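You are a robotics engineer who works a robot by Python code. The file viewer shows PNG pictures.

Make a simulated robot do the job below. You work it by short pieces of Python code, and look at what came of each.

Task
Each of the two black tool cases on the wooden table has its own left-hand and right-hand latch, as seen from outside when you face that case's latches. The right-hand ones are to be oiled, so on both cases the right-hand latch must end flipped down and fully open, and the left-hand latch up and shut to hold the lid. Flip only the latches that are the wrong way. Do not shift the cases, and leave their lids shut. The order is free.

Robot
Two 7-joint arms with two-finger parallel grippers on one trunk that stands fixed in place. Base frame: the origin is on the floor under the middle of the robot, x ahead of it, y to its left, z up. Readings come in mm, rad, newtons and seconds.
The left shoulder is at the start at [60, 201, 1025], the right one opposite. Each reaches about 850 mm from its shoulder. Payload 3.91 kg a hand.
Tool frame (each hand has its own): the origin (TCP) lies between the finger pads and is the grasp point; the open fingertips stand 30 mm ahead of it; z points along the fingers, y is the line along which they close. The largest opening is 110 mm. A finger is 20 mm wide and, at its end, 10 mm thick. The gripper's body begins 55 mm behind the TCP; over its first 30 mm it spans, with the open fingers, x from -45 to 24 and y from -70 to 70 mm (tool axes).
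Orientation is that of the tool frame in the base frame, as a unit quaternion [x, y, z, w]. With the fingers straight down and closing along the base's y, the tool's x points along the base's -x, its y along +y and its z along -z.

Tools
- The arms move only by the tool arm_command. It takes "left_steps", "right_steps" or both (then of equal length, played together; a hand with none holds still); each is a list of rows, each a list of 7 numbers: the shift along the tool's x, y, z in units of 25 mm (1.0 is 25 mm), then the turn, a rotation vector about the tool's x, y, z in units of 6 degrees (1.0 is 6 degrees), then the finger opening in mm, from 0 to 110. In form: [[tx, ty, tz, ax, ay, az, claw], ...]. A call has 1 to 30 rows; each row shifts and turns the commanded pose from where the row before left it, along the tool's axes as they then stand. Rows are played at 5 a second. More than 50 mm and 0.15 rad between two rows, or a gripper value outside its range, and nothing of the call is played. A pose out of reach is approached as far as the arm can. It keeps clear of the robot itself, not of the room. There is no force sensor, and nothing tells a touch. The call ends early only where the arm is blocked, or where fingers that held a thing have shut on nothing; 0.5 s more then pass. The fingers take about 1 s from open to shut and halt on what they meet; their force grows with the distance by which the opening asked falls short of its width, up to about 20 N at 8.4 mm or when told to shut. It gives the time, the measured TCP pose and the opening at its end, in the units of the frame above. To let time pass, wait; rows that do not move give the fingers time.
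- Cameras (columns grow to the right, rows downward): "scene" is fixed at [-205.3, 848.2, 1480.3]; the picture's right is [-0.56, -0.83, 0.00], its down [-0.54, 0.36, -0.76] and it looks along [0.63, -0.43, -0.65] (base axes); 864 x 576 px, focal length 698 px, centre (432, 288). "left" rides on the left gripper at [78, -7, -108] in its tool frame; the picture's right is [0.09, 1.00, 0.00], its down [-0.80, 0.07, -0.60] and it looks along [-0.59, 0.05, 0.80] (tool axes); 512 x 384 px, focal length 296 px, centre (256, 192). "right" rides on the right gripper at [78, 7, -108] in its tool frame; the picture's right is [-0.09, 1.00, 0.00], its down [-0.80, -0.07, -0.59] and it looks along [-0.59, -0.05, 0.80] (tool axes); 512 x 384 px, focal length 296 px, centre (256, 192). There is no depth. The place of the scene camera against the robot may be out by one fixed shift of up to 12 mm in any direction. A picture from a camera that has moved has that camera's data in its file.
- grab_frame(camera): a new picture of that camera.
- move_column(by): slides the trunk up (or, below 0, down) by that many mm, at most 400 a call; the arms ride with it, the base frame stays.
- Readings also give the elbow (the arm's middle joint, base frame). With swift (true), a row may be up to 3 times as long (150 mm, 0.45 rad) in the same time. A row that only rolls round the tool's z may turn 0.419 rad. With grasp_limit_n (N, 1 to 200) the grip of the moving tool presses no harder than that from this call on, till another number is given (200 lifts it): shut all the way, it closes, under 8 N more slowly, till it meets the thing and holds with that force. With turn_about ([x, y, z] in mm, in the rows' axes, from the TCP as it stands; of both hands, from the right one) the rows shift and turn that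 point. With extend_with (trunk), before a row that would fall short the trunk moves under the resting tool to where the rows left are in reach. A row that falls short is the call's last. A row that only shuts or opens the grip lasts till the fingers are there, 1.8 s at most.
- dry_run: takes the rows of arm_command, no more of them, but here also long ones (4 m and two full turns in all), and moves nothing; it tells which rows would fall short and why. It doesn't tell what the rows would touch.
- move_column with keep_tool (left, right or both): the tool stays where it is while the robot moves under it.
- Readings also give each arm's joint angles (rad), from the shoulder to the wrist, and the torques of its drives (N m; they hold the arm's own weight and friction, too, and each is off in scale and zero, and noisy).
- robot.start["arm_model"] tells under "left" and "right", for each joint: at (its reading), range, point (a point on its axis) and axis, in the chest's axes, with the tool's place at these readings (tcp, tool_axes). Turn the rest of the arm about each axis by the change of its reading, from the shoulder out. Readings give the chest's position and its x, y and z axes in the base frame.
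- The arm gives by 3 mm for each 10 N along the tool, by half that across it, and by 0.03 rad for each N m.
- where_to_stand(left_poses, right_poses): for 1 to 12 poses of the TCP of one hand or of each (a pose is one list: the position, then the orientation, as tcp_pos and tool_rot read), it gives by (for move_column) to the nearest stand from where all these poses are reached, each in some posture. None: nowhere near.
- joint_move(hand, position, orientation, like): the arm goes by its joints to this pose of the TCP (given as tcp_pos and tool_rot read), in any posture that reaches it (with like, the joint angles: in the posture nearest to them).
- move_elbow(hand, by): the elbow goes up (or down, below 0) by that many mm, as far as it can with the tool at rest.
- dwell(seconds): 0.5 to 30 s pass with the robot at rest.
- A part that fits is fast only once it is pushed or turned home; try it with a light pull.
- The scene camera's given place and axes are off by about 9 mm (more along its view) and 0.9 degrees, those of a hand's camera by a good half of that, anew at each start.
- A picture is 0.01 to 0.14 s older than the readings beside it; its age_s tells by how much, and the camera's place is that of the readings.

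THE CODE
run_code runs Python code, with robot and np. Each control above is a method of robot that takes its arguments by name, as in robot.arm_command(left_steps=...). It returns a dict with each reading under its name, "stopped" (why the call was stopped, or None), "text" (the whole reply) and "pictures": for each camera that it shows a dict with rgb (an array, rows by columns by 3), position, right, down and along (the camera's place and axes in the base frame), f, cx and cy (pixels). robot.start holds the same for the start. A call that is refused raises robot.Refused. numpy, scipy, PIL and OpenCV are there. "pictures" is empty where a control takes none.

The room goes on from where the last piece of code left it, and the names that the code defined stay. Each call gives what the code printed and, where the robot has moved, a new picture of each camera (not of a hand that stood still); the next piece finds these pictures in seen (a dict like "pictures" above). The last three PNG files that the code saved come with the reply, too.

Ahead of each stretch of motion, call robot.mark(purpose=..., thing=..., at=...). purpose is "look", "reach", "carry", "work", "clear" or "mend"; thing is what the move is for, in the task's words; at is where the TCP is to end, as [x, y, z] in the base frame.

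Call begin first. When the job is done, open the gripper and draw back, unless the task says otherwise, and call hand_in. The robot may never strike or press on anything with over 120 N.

Request:
begin()

```text
The code runs in /workdir/runs/start0.
time: 0.0
left_tcp_pos: [359.8, 437.7, 1104.9]
left_tool_rot: [0.0, 1.0, -0.001, -0.001]
left_opening: 110.2
left_joint angles: [0.365, 0.033, -0.023, 1.497, -0.323, 1.478, -0.38]
left_joint torques: [-1.92, -7.93, 1.4, -5.26, -0.03, 0.05, 0.11]
left_elbow: [69.5, 323.3, 1339.9]
right_tcp_pos: [442.0, 59.8, 1059.7]
right_tool_rot: [-0.001, 1.0, 0.001, -0.001]
right_opening: 109.9
right_joint angles: [-0.56, 0.702, 0.253, 1.292, -0.414, 1.436, 0.888]
right_joint torques: [-5.04, -14.08, 2.83, -5.6, -0.04, -0.03, 0.16]
right_elbow: [243.6, -180.1, 1306.1]
trunk travel left (down, up): [-469.0, 121.0]
chest position: [1.0, 0.9, 1025.1]
chest axes: [[1.0, 0.0004, -0.0015], [-0.0004, 1.0, -0.0011], [0.0015, 0.0011, 1.0]]
at 0 s; pictures: scene, right, left
```

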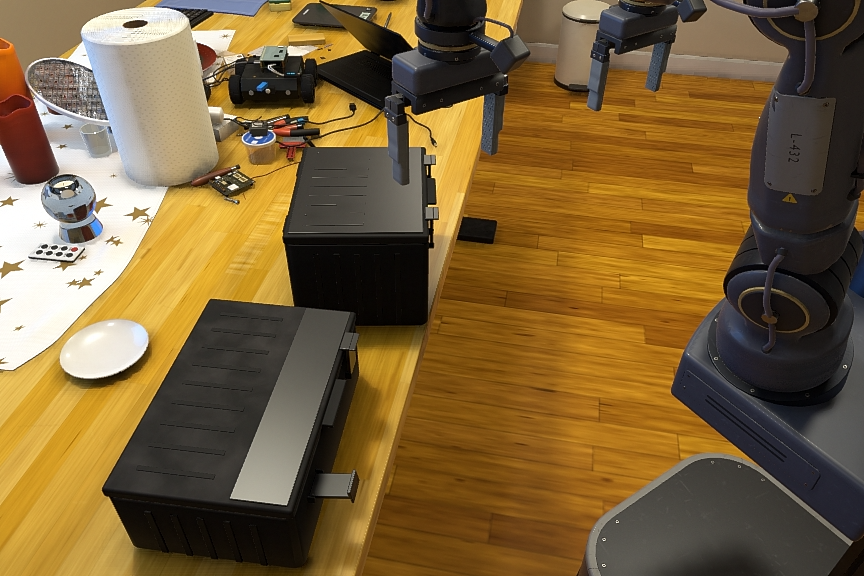

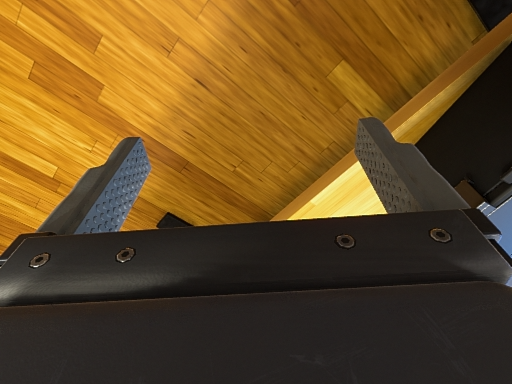

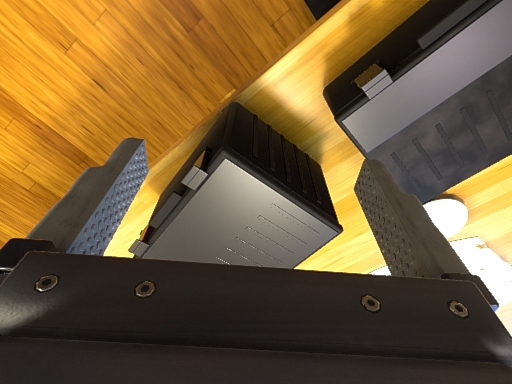

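```python
from PIL import Image
import cv2, os
S=robot.start
print(S.keys())
for k,p in S['pictures'].items():
    print(k,{a:(np.round(b,4).tolist() if a!='rgb' else b.shape) for a,b in p.items()})
print(S['arm_model'])
def crop(p,box,s,name,gamma=1.0):
    im=p['rgb'][box[1]:box[3],box[0]:box[2]]
    im=(255*(im/255.)**gamma).astype(np.uint8)
    im=cv2.resize(im,None,fx=s,fy=s,interpolation=cv2.INTER_CUBIC)
    Image.fromarray(im).save(name)
P0=S['pictures']
crop(P0['scene'],(260,280,400,560),4,'a.png',0.6)
crop(P0['scene'],(370,130,490,270),7,'b.png',0.6)
crop(P0['left'],(100,0,512,280),3,'c.png',0.6)
```

```text
dict_keys(['stopped', 'text', 'time', 'left_tcp_pos', 'left_tool_rot', 'left_opening', 'left_joint angles', 'left_joint torques', 'left_elbow', 'right_tcp_pos', 'right_tool_rot', 'right_opening', 'right_joint angles', 'right_joint torques', 'right_elbow', 'trunk travel left (down, up)', 'chest position', 'chest axes', 'pictures', 'arm_model'])
scene {'position': [-205.3, 848.2, 1480.3], 'right': [-0.5611, -0.8278, 0.0], 'down': [-0.5357, 0.3631, -0.7624], 'along': [0.6311, -0.4278, -0.6471], 'f': 697.8, 'cx': 432.0, 'cy': 288.0, 'age_s': 0.03, 'rgb': (576, 864, 3)}
right {'position': [363.7, 69.1, 1168.1], 'right': [0.0877, 0.9961, -0.0002], 'down': [0.8028, -0.0705, 0.5921], 'along': [0.5899, -0.0521, -0.8058], 'f': 296.4, 'cx': 256.0, 'cy': 192.0, 'age_s': 0.021, 'rgb': (384, 512, 3)}
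left {'position': [283.1, 431.1, 1213.2], 'right': [-0.0878, 0.9962, -0.0013], 'down': [0.8014, 0.0715, 0.5939], 'along': [0.5917, 0.0511, -0.8045], 'f': 296.4, 'cx': 256.0, 'cy': 192.0, 'age_s': 0.033, 'rgb': (384, 512, 3)}
{'left': {'at': [0.36512, 0.03281, -0.02339, 1.49767, -0.32341, 1.47812, -0.37978], 'range': [[-2.25147, 2.25147], [-1.46608, 2.05949], [-2.56563, 2.56563], [0.03491, 2.6529], [-2.86234, 2.86234], [-2.00713, 2.00713], [-3.00197, 3.00197]], 'point': [[58.6, 145.3, -150.7], [58.4, 200.3, 0.5], [61.4, 236.1, 95.4], [68.3, 319.5, 316.7], [160.6, 356.4, 307.7], [356.9, 434.8, 288.5], [357.0, 434.9, 218.5]], 'axis': [[-0.0015, 0.3419, 0.9398], [-0.3566, 0.8778, -0.3199], [-0.0292, -0.3527, -0.9353], [-0.3784, 0.87, -0.3163], [-0.9249, -0.3695, 0.0901], [-0.371, 0.9286, 0.0002], [-0.0021, -0.0011, 1.0]], 'slides': [False, False, False, False, False, False, False], 'tcp': [357.3, 435.0, 83.5], 'tool_axes': [[-1.0, -0.0003, -0.0021], [-0.0003, 1.0, 0.0011], [0.0021, 0.0011, -1.0]]}, 'right': {'at': [-0.56043, 0.70127, 0.2529, 1.29119, -0.41347, 1.43588, 0.8882], 'range': [[-2.25147, 2.25147], [-1.46608, 2.05949], [-2.56563, 2.56563], [0.03491, 2.6529], [-2.86234, 2.86234], [-2.00713, 2.00713], [-3.00197, 3.00197]], 'point': [[58.6, -147.2, -151.0], [58.4, -202.5, 0.1], [113.7, -196.5, 84.9], [242.7, -182.5, 282.7], [305.1, -105.7, 269.5], [437.8, 57.4, 241.5], [438.0, 57.5, 171.5]], 'axis': [[0.0015, 0.3439, -0.939], [-0.5319, 0.7954, 0.2905], [0.5452, 0.0592, 0.8362], [-0.6771, 0.6192, 0.3976], [0.6255, 0.769, -0.1323], [-0.7758, 0.6309, -0.0007], [0.002, 0.0014, -1.0]], 'slides': [False, False, False, False, False, False, False], 'tcp': [438.2, 57.7, 36.5], 'tool_axes': [[-1.0, 0.0002, -0.002], [0.0002, 1.0, 0.0014], [0.002, 0.0014, -1.0]]}}
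at 0 s; pictures: a.png, b.png, c.png
```

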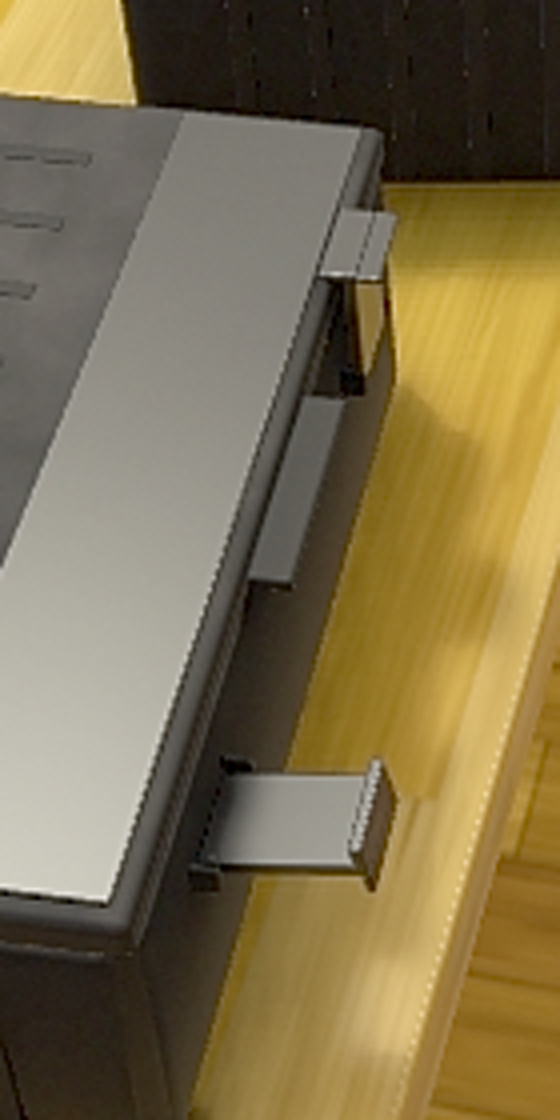

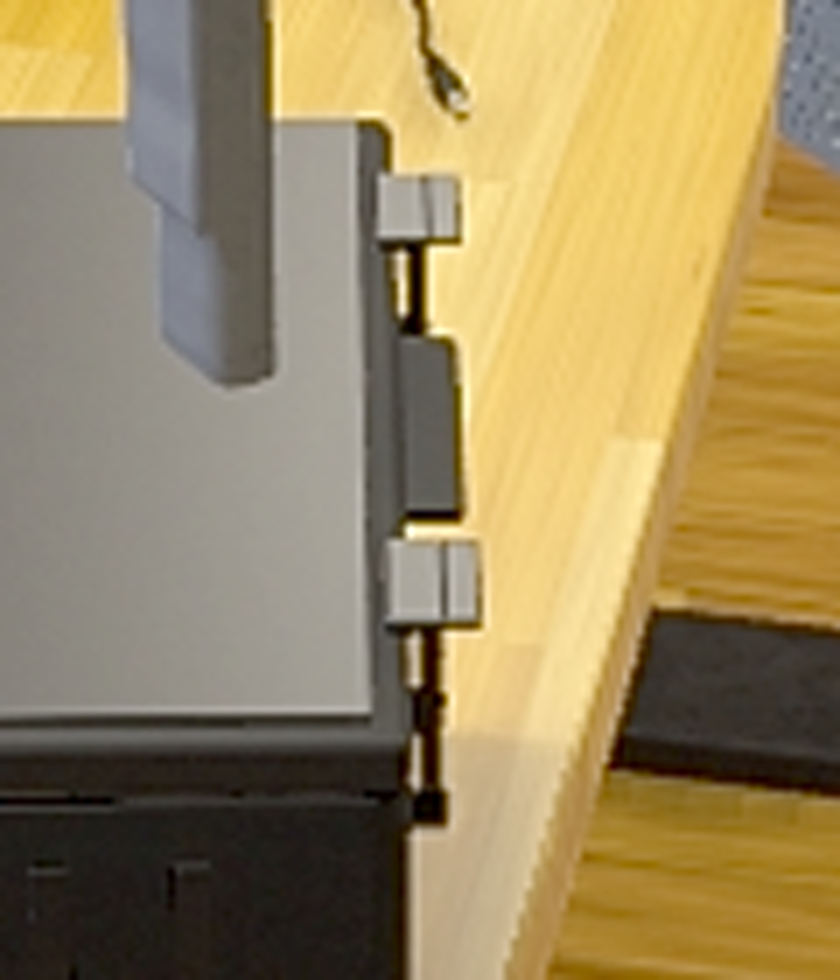

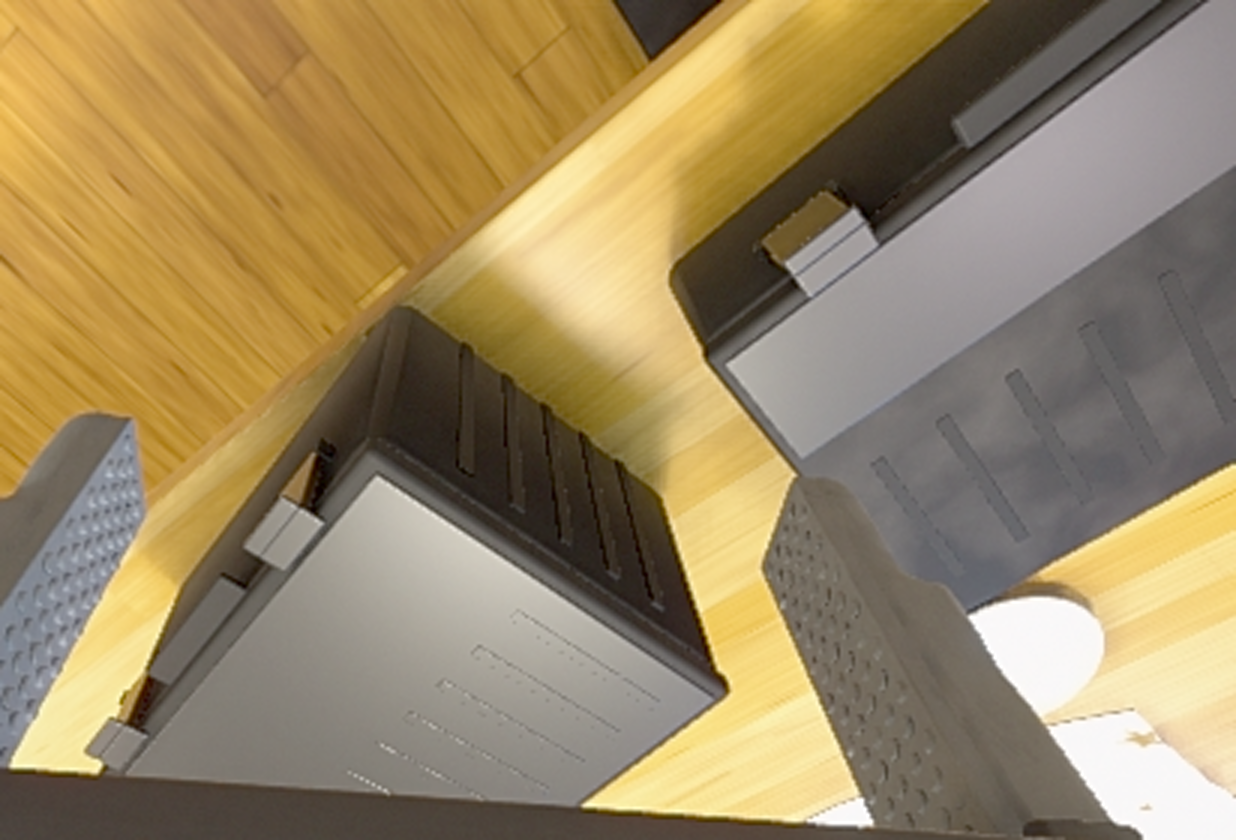

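```python
def ray(p,u,v):
    d=np.array(p['along'])+np.array(p['right'])*(u-p['cx'])/p['f']+np.array(p['down'])*(v-p['cy'])/p['f']
    return np.array(p['position'],float),d/np.linalg.norm(d)
def tri(*obs):
    A=np.zeros((3,3));b=np.zeros(3);R=[]
    for p,u,v in obs:
        o,d=ray(p,u,v);M=np.eye(3)-np.outer(d,d);A+=M;b+=M@o;R.append((o,M))
    x=np.linalg.solve(A,b)
    return np.round(x,1),[round(float(np.linalg.norm(M@(x-o))),1) for o,M in R]
def proj(p,x):
    q=np.array(x,float)-np.array(p['position']);z=q@np.array(p['along'])
    return np.array([p['cx']+p['f']*(q@np.array(p['right']))/z,p['cy']+p['f']*(q@np.array(p['down']))/z])
def onz(p,u,v,z):
    o,d=ray(p,u,v);return np.round(o+d*(z-o[2])/d[2],1)
sc,lf=P0['scene'],P0['left']
a=lambda u,v:(sc,260+u/4,280+v/4)
b=lambda u,v:(sc,370+u/7,130+v/7)
c=lambda u,v:(lf,100+u/3,v/3)
print('A plate corner',tri(a(362,127),c(724,363)))
print('A plate inner corner',tri(a(184,113),c(800,457)))
print('A R latch outer far',tri(a(397,213),c(786,264)))
print('A R latch outer near',tri(a(382,280),c(853,206)))
print('A R latch inner far',tri(a(343,209),c(809,296)))
print('A R latch inner near',tri(a(319,275),c(878,243)))
print('B plate corner',tri(b(372,716),c(380,476)))
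print('B L latch outer near',tri(b(480,624),c(281,497)))
print('B L latch outer far',tri(b(475,541),c(245,547)))
print('B L latch inner near',tri(b(388,624),c(322,521)))
print('B L latch inner far',tri(b(388,541),c(284,570)))
print('B R latch outer near',tri(b(459,241),c(109,718)))
print('B R latch outer far',tri(b(457,177),c(86,752)))
print('B R latch inner near',tri(b(379,241),c(143,734)))
print('B back plate corner',tri((sc,287,232),c(718,692)))
print('B bottom front corner',tri((sc,427,324),c(402,306)))
crop(sc,(295,455,375,515),12,'a.png',0.6)
crop(sc,(325,320,375,390),12,'b.png',0.6)
crop(P0['right'],(380,100,512,260),6,'c.png',0.6)
```

```text
A plate corner (array([424.5, 552.3, 855.4]), [0.0, 0.0])
A plate inner corner (array([465.4, 598.1, 855. ]), [0.6, 0.6])
A R latch outer far (array([380.3, 564.5, 858.2]), [0.7, 0.7])
A R latch outer near (array([356.8, 583.3, 858.2]), [0.7, 0.7])
A R latch inner far (array([392. , 577.7, 857.8]), [0.7, 0.7])
A R latch inner near (array([369.7, 598.1, 857.8]), [0.3, 0.3])
B plate corner (array([462.5, 411.2, 906. ]), [0.6, 0.6])
B L latch outer near (array([479. , 371.9, 902.9]), [0.8, 0.8])
B L latch outer far (array([504.9, 355.7, 903.1]), [0.6, 0.6])
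B L latch inner near (array([488.5, 388.5, 903.9]), [0.8, 0.8])
B L latch inner far (array([514.6, 371.7, 903.9]), [0.2, 0.2])
B R latch outer near (array([627. , 276.6, 890.6]), [0.3, 0.3])
B R latch outer far (array([651.6, 261.1, 891.7]), [0.5, 0.5])
B R latch inner near (array([637. , 292.6, 891. ]), [0.3, 0.3])
B back plate corner (array([561. , 572. , 912.3]), [0.1, 0.1])
B bottom front corner (array([456.1, 409.3, 733. ]), [0.1, 0.1])
at 0 s; pictures: a.png, b.png, c.png
```

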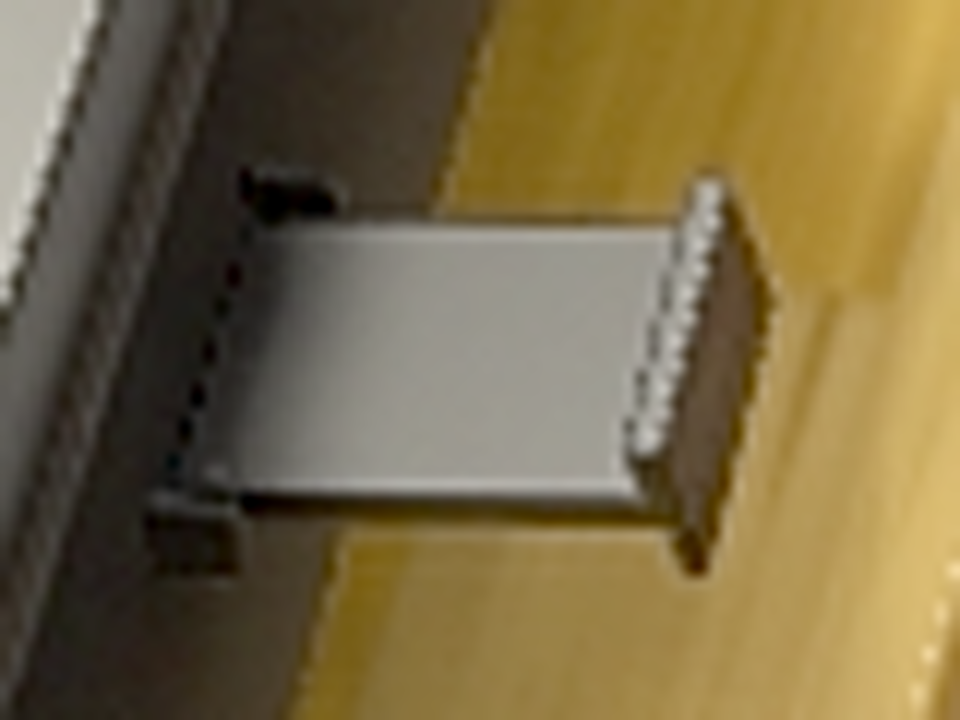

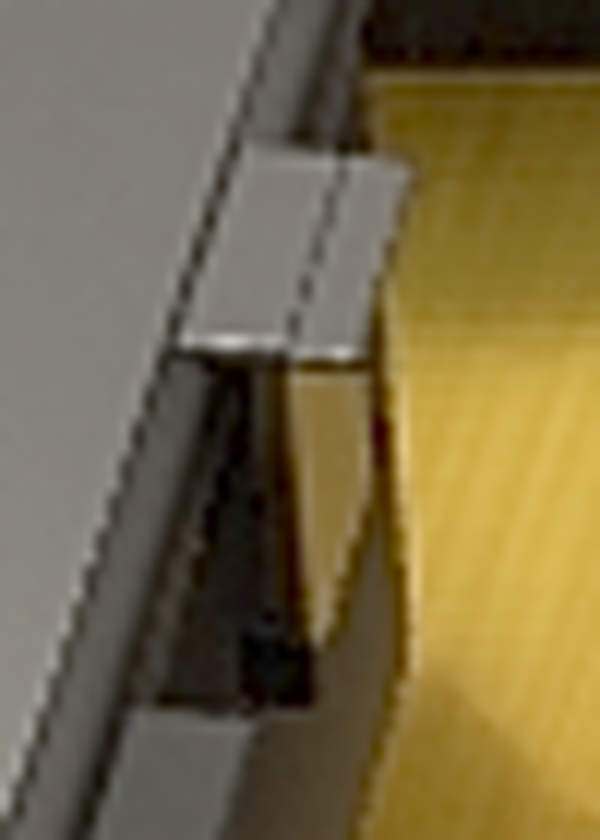

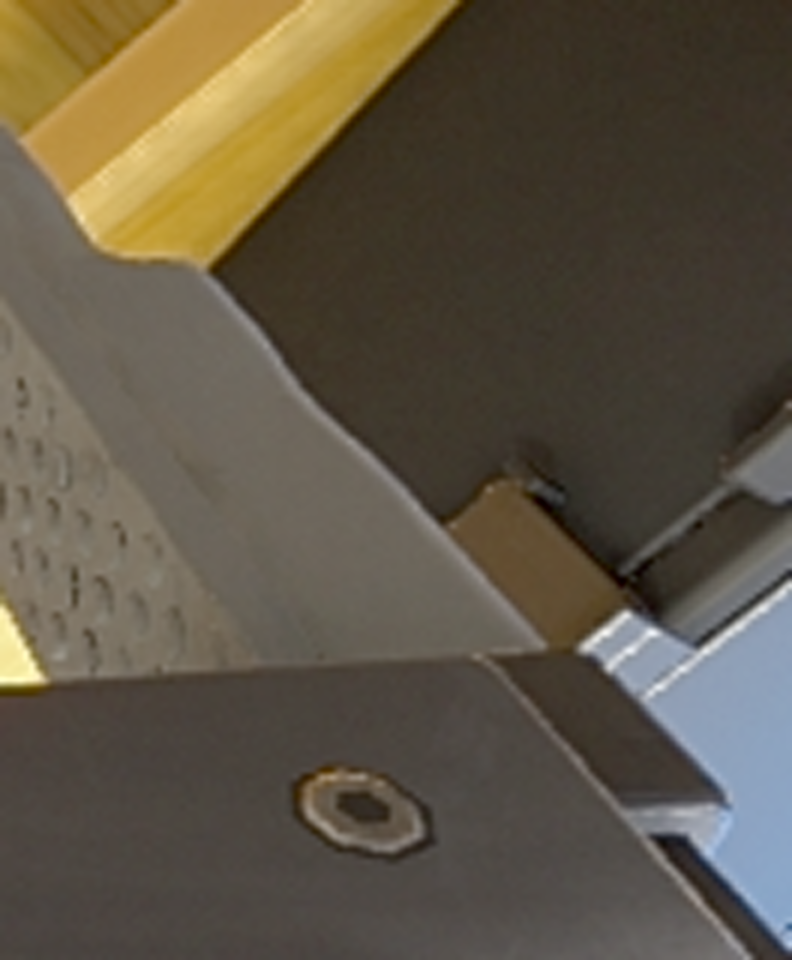

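```python
rt=P0['right']
r=lambda u,v:(rt,380+u/6,100+v/6)
print('B R outer near',tri(b(459,241),r(626,608)),tri(c(109,718),r(626,608)))
print('B R inner near',tri(b(379,241),r(698,648)),tri(c(143,734),r(698,648)))
q=[onz(*a(u,v),855) for u,v in [(362,127),(110,902),(184,113)]]
print(q); d=q[0]-q[1]; print(np.degrees(np.arctan2(d[1],d[0])),np.linalg.norm(d)); d=q[2]-q[0]; print(np.degrees(np.arctan2(d[1],d[0])))
e=lambda u,v:(sc,295+u/12,455+v/12)
for z in (800,805,810):
  print(z,[onz(*e(u,v),z).tolist() for u,v in [(235,497),(640,497),(680,228),(262,228)]])
crop(sc,(370,60,530,200),6,'a.png',0.6)
crop(sc,(570,0,720,120),6,'b.png',0.6)
crop(lf,(0,110,512,330),2.5,'c.png',0.7)
```

```text
B R outer near (array([587.9, 301.6, 914.5]), [3.4, 3.4]) (array([582.5, 294. , 924.3]), [5.6, 5.6])
B R inner near (array([597.5, 317.2, 915.4]), [2.9, 2.9]) (array([591.1, 308.6, 925.6]), [5.0, 5.0])
[array([425. , 552.1, 855. ]), array([204.8, 747. , 855. ]), array([464.5, 598. , 855. ])]
-41.512184435762286 294.06470376432463
49.28581752424004
800 [[234.5, 708.2, 800.0], [213.4, 677.0, 800.0], [237.1, 659.6, 800.0], [259.5, 692.7, 800.0]]
805 [[231.2, 709.2, 805.0], [210.3, 678.3, 805.0], [233.8, 661.0, 805.0], [256.0, 693.8, 805.0]]
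810 [[228.0, 710.2, 810.0], [207.2, 679.6, 810.0], [230.5, 662.4, 810.0], [252.6, 695.0, 810.0]]
at 0 s; pictures: a.png, b.png, c.png
```

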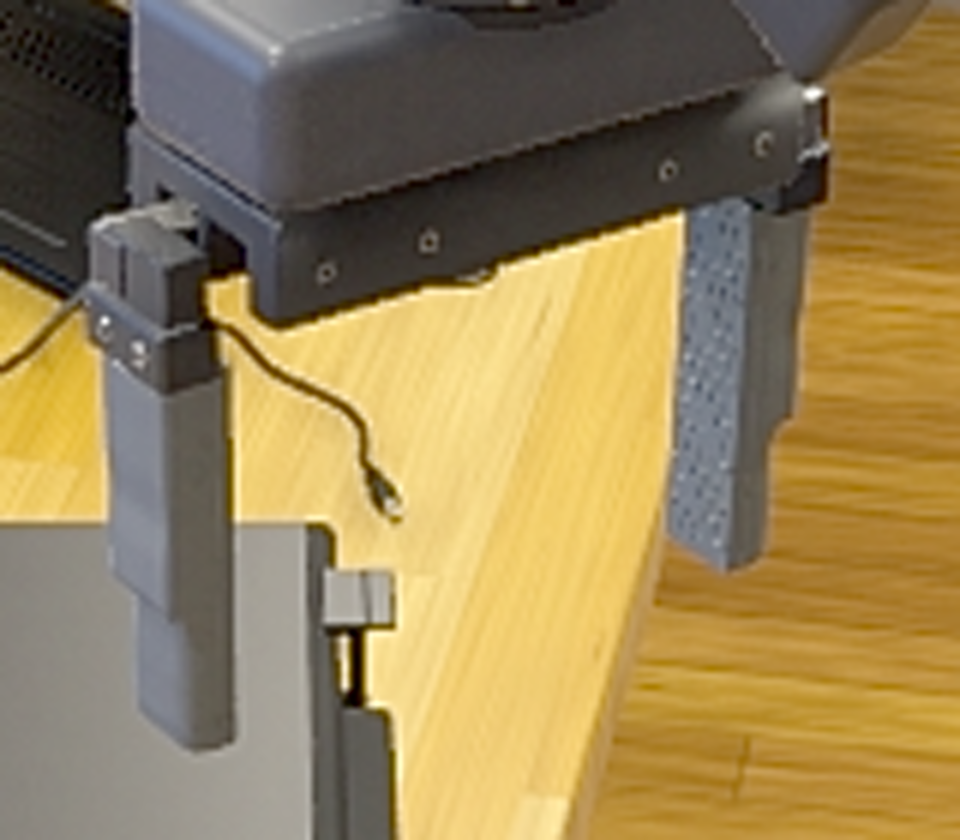

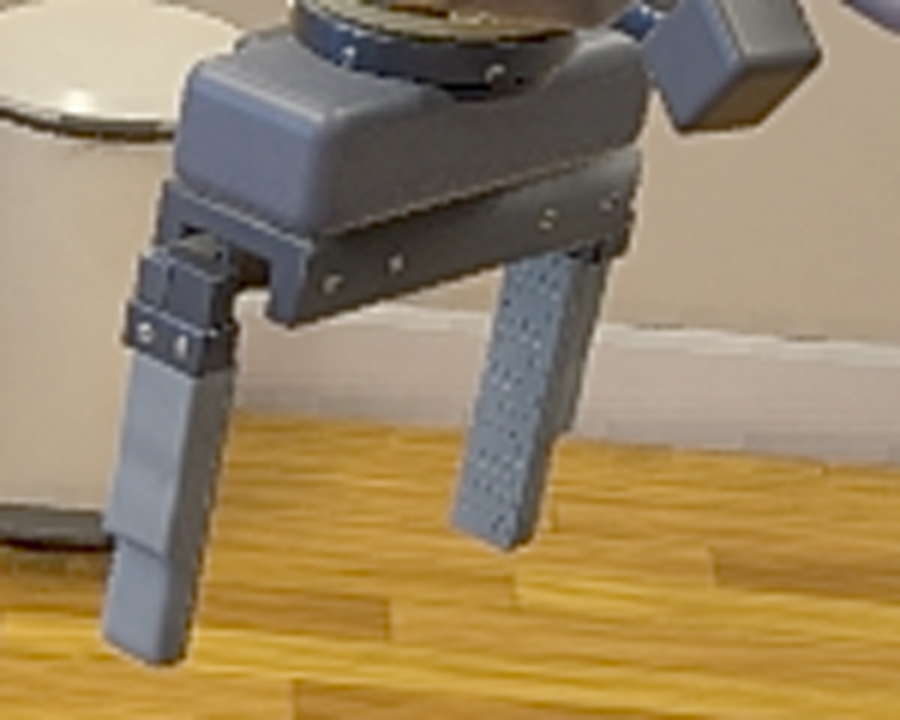

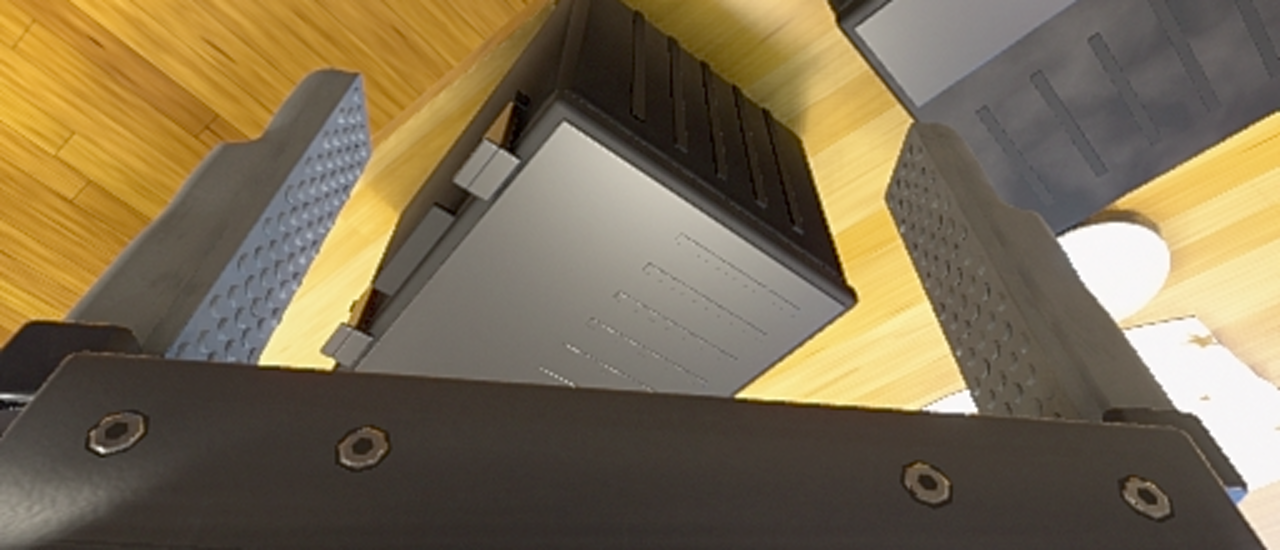

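```python
from scipy.spatial.transform import Rotation as Ro, Slerp
from scipy.optimize import least_squares
def pose(rd,h): return np.array(rd[h+'_tcp_pos'],float),Ro.from_quat(rd[h+'_tool_rot']).as_matrix()
PRI={}
for cam,sp,sr in (('scene',9,0.012),('left',3.5,0.007),('right',3.5,0.007)):
    for i in range(3): PRI[f'{cam}p{i}']=(0,sp); PRI[f'{cam}r{i}']=(0,sr)
PRI.update(Ax=(315,100),Ay=(650,100),Az=(855,100),Ah=(-0.72,1),AW=(147,50),AD=(61,50),AS=(95,50),Aw=(15,3),Ano=(20,10),Ani=(2,10),At=(2,2),
           Bx=(540,100),By=(360,100),Bz=(910,100),Bh=(-0.57,1),BW=(100,50),BD=(180,80),BS=(65,50),Bw=(15,3),Bno=(20,10),Bni=(2,10),Bt=(2,2))
def corr(p,cam,v):
    M=np.array([p['right'],p['down'],p['along']]).T
    M2=M@Ro.from_rotvec([v[f'{cam}r{i}'] for i in range(3)]).as_matrix()
    q=dict(p);q['position']=np.array(p['position'])+M@np.array([v[f'{cam}p{i}'] for i in range(3)])
    q['right'],q['down'],q['along']=M2.T
    return q
def frame(v,C):
    h=v[C+'h'];s=np.array([np.cos(h),np.sin(h),0]);n=np.array([np.sin(h),-np.cos(h),0])
    return np.array([v[C+'x'],v[C+'y'],v[C+'z']]),s,n
def cp(v,C,s_,n_,z_):
    o,s,n=frame(v,C);return o+s*s_+n*n_+np.array([0,0,z_])
plate=lambda C,sg,back=0:(lambda v:cp(v,C,sg*v[C+'W'],-back*v[C+'D'],0))
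top=lambda C,sg,e,o:(lambda v:cp(v,C,sg*v[C+'S']+e*v[C+'w'],v[C+('no' if o else 'ni')],v[C+'t']))
def tip(rd,h,sx,sy):
    t,R=pose(rd,h);x=t+R@np.array([10*sx,sy*rd[h+'_opening']/2,30]);return lambda v:x
OBS=[]
def ob(cam,o,f,sig=0.6): OBS.append((cam,o[0],np.array(o[1:],float),f,sig))
ob('scene',a(362,127),plate('A',1));ob('left',c(724,363),plate('A',1))
ob('scene',a(184,113),plate('A',1,1));ob('left',c(800,457),plate('A',1,1))
ob('scene',a(110,902),plate('A',-1));ob('scene',(sc,229.5,498.3),plate('A',-1,1),1)
for oa,oc,e_,o_ in [(a(397,213),c(786,264),1,1),(a(382,280),c(853,206),-1,1),(a(343,209),c(809,296),1,0),(a(319,275),c(878,243),-1,0)]:
    ob('scene',oa,top('A',1,e_,o_));ob('left',oc,top('A',1,e_,o_))
ob('scene',b(372,716),plate('B',-1));ob('left',c(380,476),plate('B',-1))
ob('scene',b(358,122),plate('B',1))
ob('scene',(sc,287,232),plate('B',-1,1),1);ob('left',c(718,692),plate('B',-1,1),1)
for oa,oc,sg,e_,o_ in [(b(480,624),c(281,497),-1,-1,1),(b(475,541),c(245,547),-1,1,1),(b(388,624),c(322,521),-1,-1,0),(b(388,541),c(284,570),-1,1,0),(b(459,241),c(109,718),1,-1,1),(b(457,177),c(86,752),1,1,1),(b(379,241),c(143,734),1,-1,0)]:
    ob('scene',oa,top('B',sg,e_,o_));ob('left',oc,top('B',sg,e_,o_))
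ob('right',r(626,608),top('B',1,-1,1));ob('right',r(698,648),top('B',1,-1,0))
ob('scene',(sc,370+725/6,60+572/6),tip(S,'left',1,-1),1.2);ob('scene',(sc,370+668/6,60+535/6),tip(S,'left',-1,-1),1.2);ob('scene',(sc,370+235/6,60+742/6),tip(S,'left',1,1),1.2)
ob('scene',(sc,570+508/6,551/6),tip(S,'right',1,-1),1.2);ob('scene',(sc,570+450/6,524/6),tip(S,'right',-1,-1),1.2);ob('scene',(sc,570+186/6,660/6),tip(S,'right',1,1),1.2)
ob('left',(lf,360/2.5,110+72/2.5),tip(S,'left',1,-1),1.5);ob('left',(lf,372/2.5,110+152/2.5),tip(S,'left',-1,-1),1.5)
ob('left',(lf,914/2.5,110+122/2.5),tip(S,'left',1,1),1.5);ob('left',(lf,885/2.5,110+198/2.5),tip(S,'left',-1,1),1.5)
ob('right',(rt,141,137),tip(S,'right',1,-1),2);ob('right',(rt,151,167),tip(S,'right',-1,-1),2)
ob('right',(rt,359,119),tip(S,'right',1,1),2);ob('right',(rt,355,151),tip(S,'right',-1,1),2)
def solve(show=True):
    K=list(PRI);x0=np.array([PRI[k][0] for k in K],float);sg=np.array([PRI[k][1] for k in K],float)
    def res(y):
        v=dict(zip(K,x0+y*sg))
        return np.concatenate([(proj(corr(p,cam,v),f(v))-uv)/s for cam,p,uv,f,s in OBS]+[y])
    R=least_squares(res,np.zeros(len(K)),loss='soft_l1',f_scale=2)
    v=dict(zip(K,x0+R.x*sg));sd=np.sqrt(np.diag(np.linalg.inv(R.jac.T@R.jac)))*sg
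    if show:
        print(', '.join(f'{k}={v[k]:.3f}±{s:.3f}' if abs(PRI[k][1])<=1 else f'{k}={v[k]:.1f}±{s:.1f}' for k,s in zip(K,sd)))
        print([round(float(np.linalg.norm(R.fun[2*i:2*i+2])*OBS[i][4]),1) for i in range(len(OBS))])
    return v
V=solve()
def loc(v,C,x):
    o,s,n=frame(v,C);d=np.array(x)-o;return np.round([d@s,d@n,d[2]],1)
def ons(v,C,cam,o,s_):
    p=corr(o[0],cam,v);org,d=ray(p,o[1],o[2]);O,s,n=frame(v,C)
    return loc(v,C,org+d*(s_-(org-O)@s)/(d@s))
for nm,u,w,e_ in [('plate near hinge',235,497,-1),('plate near end',640,497,-1),('hook tip near',650,455,-1),('lip tip near',700,575,-1),('hook tip far',715,180,1),('lip far',778,295,1),('plate far end',680,228,1),('block',195,535,-1.3)]:
    print(nm,ons(V,'A','scene',e(u,w),-V['AS']+e_*V['Aw']))
print('block R',ons(V,'A','scene',(sc,325+278/12,320+675/12),V['AS']-V['Aw']-4))
print('block BL',ons(V,'B','scene',b(429,808),-V['BS']-V['Bw']-4))
```

```text
scenep0=3.4±3.6, scener0=0.005±0.004, scenep1=-0.0±3.2, scener1=0.005±0.004, scenep2=7.4±5.9, scener2=-0.009±0.004, leftp0=0.4±0.9, leftr0=-0.003±0.005, leftp1=-6.8±0.9, leftr1=0.001±0.005, leftp2=3.4±1.0, leftr2=-0.011±0.003, rightp0=0.8±1.1, rightr0=-0.004±0.006, rightp1=5.6±1.2, rightr1=0.001±0.006, rightp2=3.2±1.3, rightr2=0.001±0.005, Ax=306.8±1.4, Ay=641.8±1.9, Az=864.2±2.3, Ah=-0.722±0.004, AW=144.4±1.1, AD=59.4±0.9, AS=90.5±0.9, Aw=14.6±0.3, Ano=20.0±0.7, Ani=2.1±0.7, At=1.6±1.0, Bx=548.6±1.7, By=347.7±1.1, Bz=919.9±1.9, Bh=-0.572±0.004, BW=119.2±1.0, BD=183.9±1.8, BS=75.1±0.5, Bw=14.3±0.3, Bno=22.9±0.7, Bni=5.0±0.6, Bt=1.7±0.8
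[0.5, 0.2, 0.3, 0.4, 0.0, 0.3, 0.3, 1.1, 1.1, 0.4, 0.4, 0.2, 0.5, 0.0, 0.7, 0.8, 0.4, 1.0, 2.1, 0.2, 0.5, 0.3, 0.4, 0.4, 0.5, 0.3, 0.2, 0.2, 0.3, 0.1, 0.8, 0.2, 1.1, 0.6, 0.5, 0.6, 0.8, 1.5, 0.3, 0.7, 0.9, 1.1, 1.7, 1.2, 0.4, 1.3, 2.3, 1.6, 2.2]
plate near hinge [-105.1   13.1  -40.8]
plate near end [-105.1   50.4  -33.2]
hook tip near [-105.1   51.8  -26.5]
lip tip near [-105.1   55.1  -44.3]
hook tip far [-76.   51.3 -26.9]
lip far [-76.   56.1 -43.6]
plate far end [-76.   47.5 -34.9]
block [-109.4   10.6  -40.6]
block R [ 72.  10. -43.]
block BL [-93.4  13.  -41.4]
at 0 s; pictures: none, as the robot has not moved
```

```python
Z=np.array([0,0,1.])
def toolR(v,C,th):
    o,s,n=frame(v,C);t=np.radians(th)
    z=-Z*np.cos(t)-n*np.sin(t);y=-s;x=np.cross(y,z);return np.array([x,y,z]).T
def tpose(v,C,s_,n_,z_,th,back=0,g=(0,0,30)):
    # pose of TCP so that tool point g is at case point, drawn back along the tool
    R=toolR(v,C,th);return cp(v,C,s_,n_,z_)-R@np.array(g,float)-R[:,2]*back,R
def rows_from(p0,poses,claws):
    rows=[];t,R=p0
    for (t2,R2),cl in zip(poses,claws):
        rows.append([*(R.T@(t2-t)/25),*(Ro.from_matrix(R.T@R2).as_rotvec()/np.radians(6)),float(cl)]);t,R=t2,R2
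    return [[float(x) for x in r_] for r_ in rows]
ease=lambda N:[(1-np.cos(np.pi*i/N))/2 for i in range(1,N+1)]
def line(p0,p1,N):
    sl=Slerp([0,1],Ro.from_matrix([p0[1],p1[1]]))
    return [(p0[0]+(p1[0]-p0[0])*u,sl(min(u,1)).as_matrix()) for u in ease(N)]
pl=lambda p:[*map(float,p[0]),*map(float,Ro.from_matrix(p[1]).as_quat())]
cand=[tpose(V,'A',-90,46,-42,35,70),tpose(V,'A',-90,46,-42,35),tpose(V,'A',-90,18,-10,5),tpose(V,'A',90,18,-10,5),tpose(V,'A',90,46,-55,35),tpose(V,'B',75,20,-10,5,60),tpose(V,'B',75,20,-10,5),tpose(V,'B',75,48,-55,35)]
print(robot.where_to_stand(left_poses=[pl(p) for p in cand])['text'])
cur=pose(S,'left')
N=13
rows=rows_from(cur,line(cur,cand[0],N),[110+(52-110)*u for u in ease(N)])
print(np.round(rows,2)); print(cand[0])
print(robot.dry_run(left_steps=rows)['text'])
print(robot.dry_run(left_steps=rows_from(cur,cand,[50]*len(cand)))['text'])
```

```text
by: 100.0
[[ 1.1000e-01  1.1000e-01  1.2000e-01 -4.0000e-02 -8.0000e-02 -1.1000e-01
   1.0916e+02]
 [ 3.2000e-01  3.2000e-01  3.4000e-01 -1.1000e-01 -2.4000e-01 -3.4000e-01
   1.0668e+02]
 [ 5.1000e-01  5.3000e-01  5.4000e-01 -1.7000e-01 -3.8000e-01 -5.4000e-01
   1.0271e+02]
 [ 6.6000e-01  7.2000e-01  7.0000e-01 -2.2000e-01 -5.0000e-01 -7.1000e-01
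   9.7470e+01]
 [ 7.6000e-01  8.9000e-01  8.1000e-01 -2.7000e-01 -5.9000e-01 -8.4000e-01
   9.1280e+01]
 [ 8.0000e-01  1.0200e+00  8.6000e-01 -2.9000e-01 -6.4000e-01 -9.2000e-01
   8.4500e+01]
 [ 7.8000e-01  1.1000e+00  8.7000e-01 -3.0000e-01 -6.6000e-01 -9.5000e-01
   7.7500e+01]
 [ 7.0000e-01  1.1200e+00  8.3000e-01 -2.9000e-01 -6.4000e-01 -9.2000e-01
   7.0720e+01]
 [ 5.9000e-01  1.0500e+00  7.4000e-01 -2.7000e-01 -5.9000e-01 -8.4000e-01
   6.4530e+01]
 [ 4.6000e-01  9.2000e-01  6.2000e-01 -2.2000e-01 -5.0000e-01 -7.1000e-01
   5.9290e+01]
 [ 3.2000e-01  7.1000e-01  4.7000e-01 -1.7000e-01 -3.8000e-01 -5.4000e-01
   5.5320e+01]
 [ 1.9000e-01  4.5000e-01  3.0000e-01 -1.1000e-01 -2.4000e-01 -3.4000e-01
   5.2840e+01]
 [ 6.0000e-02  1.5000e-01  1.0000e-01 -4.0000e-02 -8.0000e-02 -1.1000e-01
   5.2000e+01]]
(array([170.97643377, 623.6836955 , 904.11639419]), array([[-0.54109447, -0.7507782 ,  0.37887843],
       [-0.6150015 ,  0.66055438,  0.43062868],
       [-0.57357644, -0.        , -0.81915204]]))
every row is in reach
every row is in reach
at 0 s; pictures: scene
```

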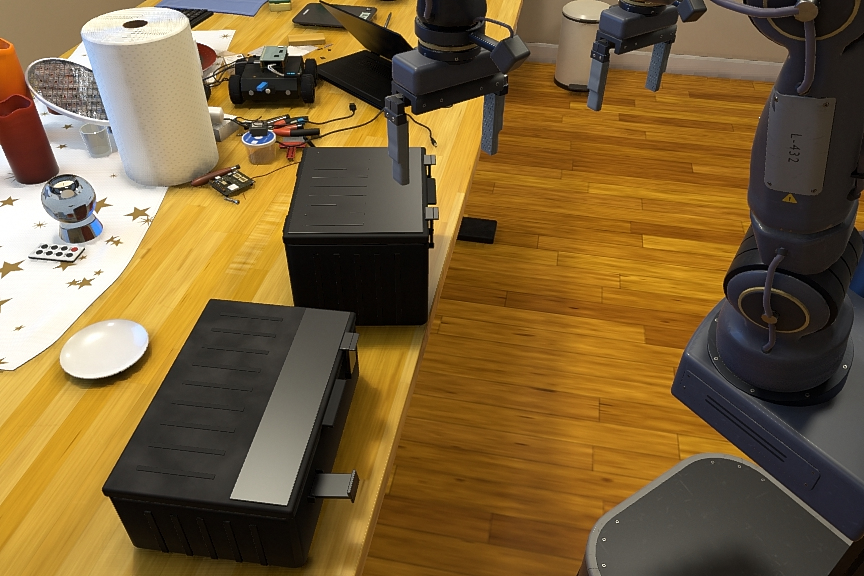

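```python
np.set_printoptions(suppress=True,linewidth=150)
for p in cand: print(np.round(p[0]),robot.where_to_stand(left_poses=[pl(p)])['text'])
for th in (5,15,25):
    p=tpose(V,'B',75,48,-55,th);print(th,np.round(p[0]),robot.where_to_stand(left_poses=[pl(p)])['text'], 'cam',np.round(p[0]+p[1]@[78,-7,-108]),'wrist',np.round(p[0]+p[1]@[0,0,-205]))
curR=pose(S,'right')
for th in (5,15,25,35,45):
    p=tpose(V,'B',75,20,-10,th);print('right',th,robot.where_to_stand(right_poses=[pl(p)])['text'],robot.dry_run(right_steps=rows_from(curR,[tpose(V,'B',75,20,-10,th,40),p],[50,50]))['text'])
```

```text
[171. 624. 904.] by: 0.0
[197. 654. 847.] by: 0.0
[226. 686. 884.] by: 0.0
[361. 567. 884.] by: 0.0
[333. 535. 834.] by: 0.0
[ 597.  284. 1000.] by: 100.0
[599. 288. 940.] by: 100.0
[576. 252. 889.] by: 0.0
5 [584. 264. 895.] by: 0.0 cam [543. 187. 996.] wrist [ 575.  249. 1099.]
15 [581. 260. 894.] by: 0.0 cam [531. 170. 978.] wrist [ 553.  216. 1092.]
25 [579. 256. 892.] by: 0.0 cam [522. 154. 957.] wrist [ 532.  183. 1078.]
right 5 by: None right hand would fall short: row 1, 2 (row 1: joint 4 at its end (1 is at the shoulder); short by 93.0 mm and 0.314 rad; no clear posture reaches the last pose from here; with extend_with the robot looks for a place from which the rows are in reach)
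right 15 by: None right hand would fall short: row 1, 2 (row 1: joint 4 at its end (1 is at the shoulder); short by 39.0 mm and 0.14 rad; no clear posture reaches the last pose from here; it does with the tool turned by [0.436, -0.279, 0.0] rad about the base axes; with extend_with the robot looks for a place from which the rows are in reach)
right 25 by: None every row is in reach
right 35 by: 0.0 every row is in reach
right 45 by: 0.0 every row is in reach
at 0 s; pictures: scene
```

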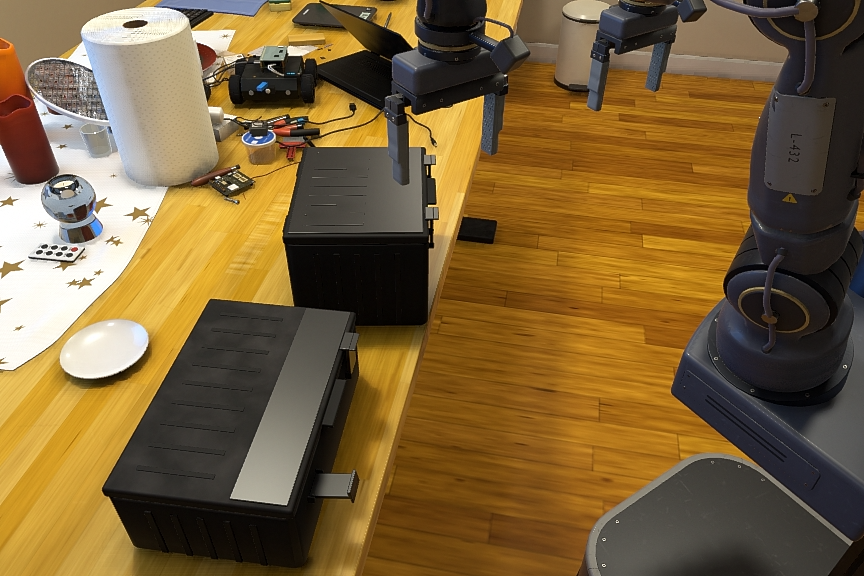

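```python
robot.mark(purpose='reach',thing='left-hand latch of the wide tool case',at=[float(x) for x in cand[1][0]])
R1=robot.arm_command(left_steps=rows)
print(R1['text']); CMD=cand[0]
print(pose(R1,'left')[0]-CMD[0], R1['pictures'].keys())
```

```text
time: 3.7
left_tcp_pos: [172.3, 621.2, 904.8]
left_tool_rot: [-0.392, 0.869, 0.125, 0.275]
left_opening: 52.0
left_joint angles: [0.82, 0.141, -0.696, 2.058, 1.351, 0.415, -1.84]
left_joint torques: [-0.18, -9.2, -0.46, -3.35, 0.29, 0.14, 0.08]
left_elbow: [94.0, 344.9, 1325.4]
right_tcp_pos: [441.9, 59.7, 1059.3]
right_tool_rot: [-0.001, 1.0, 0.0, -0.001]
right_opening: 109.9
right_joint angles: [-0.56, 0.702, 0.253, 1.29, -0.414, 1.436, 0.887]
right_joint torques: [-5.32, -14.08, 2.63, -5.87, -0.03, -0.03, 0.16]
right_elbow: [243.6, -180.1, 1306.1]
left joints allow a turn about the tool's z of: [1.222, -4.887]
trunk travel left (down, up): [-469.0, 121.0]
chest position: [0.7, 1.2, 1025.1]
chest axes: [[1.0, 0.0, -0.0012], [0.0, 1.0, -0.0014], [0.0012, 0.0014, 1.0]]
[ 1.32356623 -2.4836955   0.68360581] dict_keys([])
at 4 s; pictures: scene, left
```

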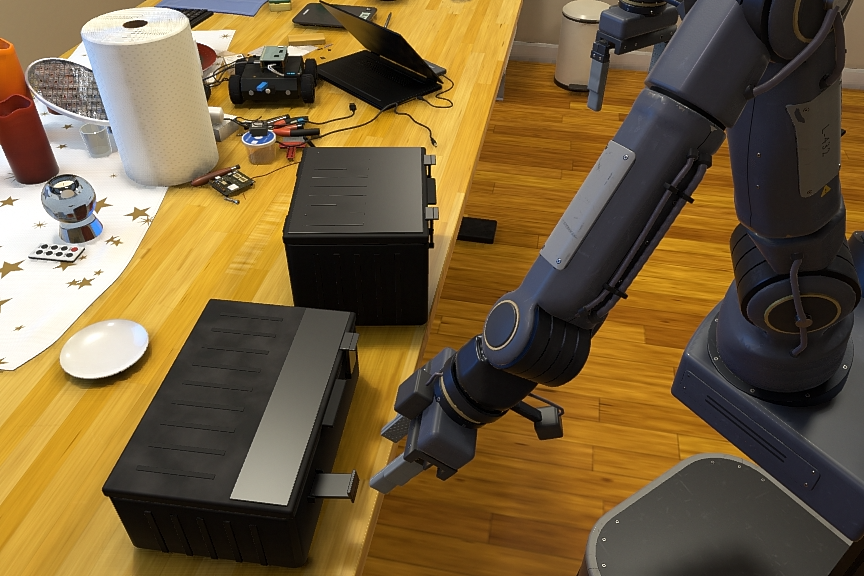

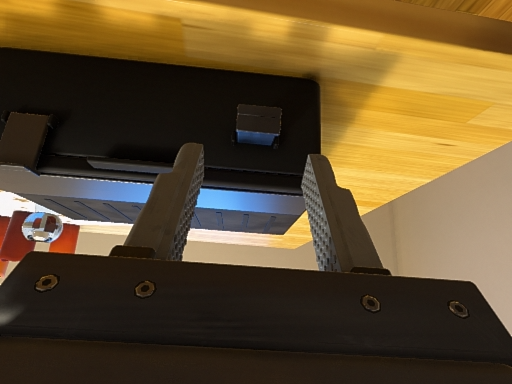

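```python
P1=dict(seen)
print({k:np.round(v,4).tolist() for k,v in P1['left'].items() if k!='rgb'})
t,R=pose(R1,'left');print(R.T@(np.array(P1['left']['position'])-t))
t,R=pose(S,'left');print(R.T@(np.array(lf['position'])-t))
crop(P1['left'],(180,85,340,195),7,'a.png',0.5)
crop(P1['left'],(0,95,100,210),8,'b.png',0.5)
crop(P1['scene'],(295,405,425,515),8,'c.png',0.6)
```

```text
{'position': [94.2, 523.1, 949.8], 'right': [-0.7941, 0.6057, -0.05], 'down': [0.1558, 0.2825, 0.9465], 'along': [0.5874, 0.7439, -0.3187], 'f': 296.4, 'cx': 256.0, 'cy': 192.0, 'age_s': 0.035}
[  76.45819394   -6.23954513 -108.91938605]
[  76.91643297   -6.81643297 -108.13296713]
at 4 s; pictures: a.png, b.png, c.png
```

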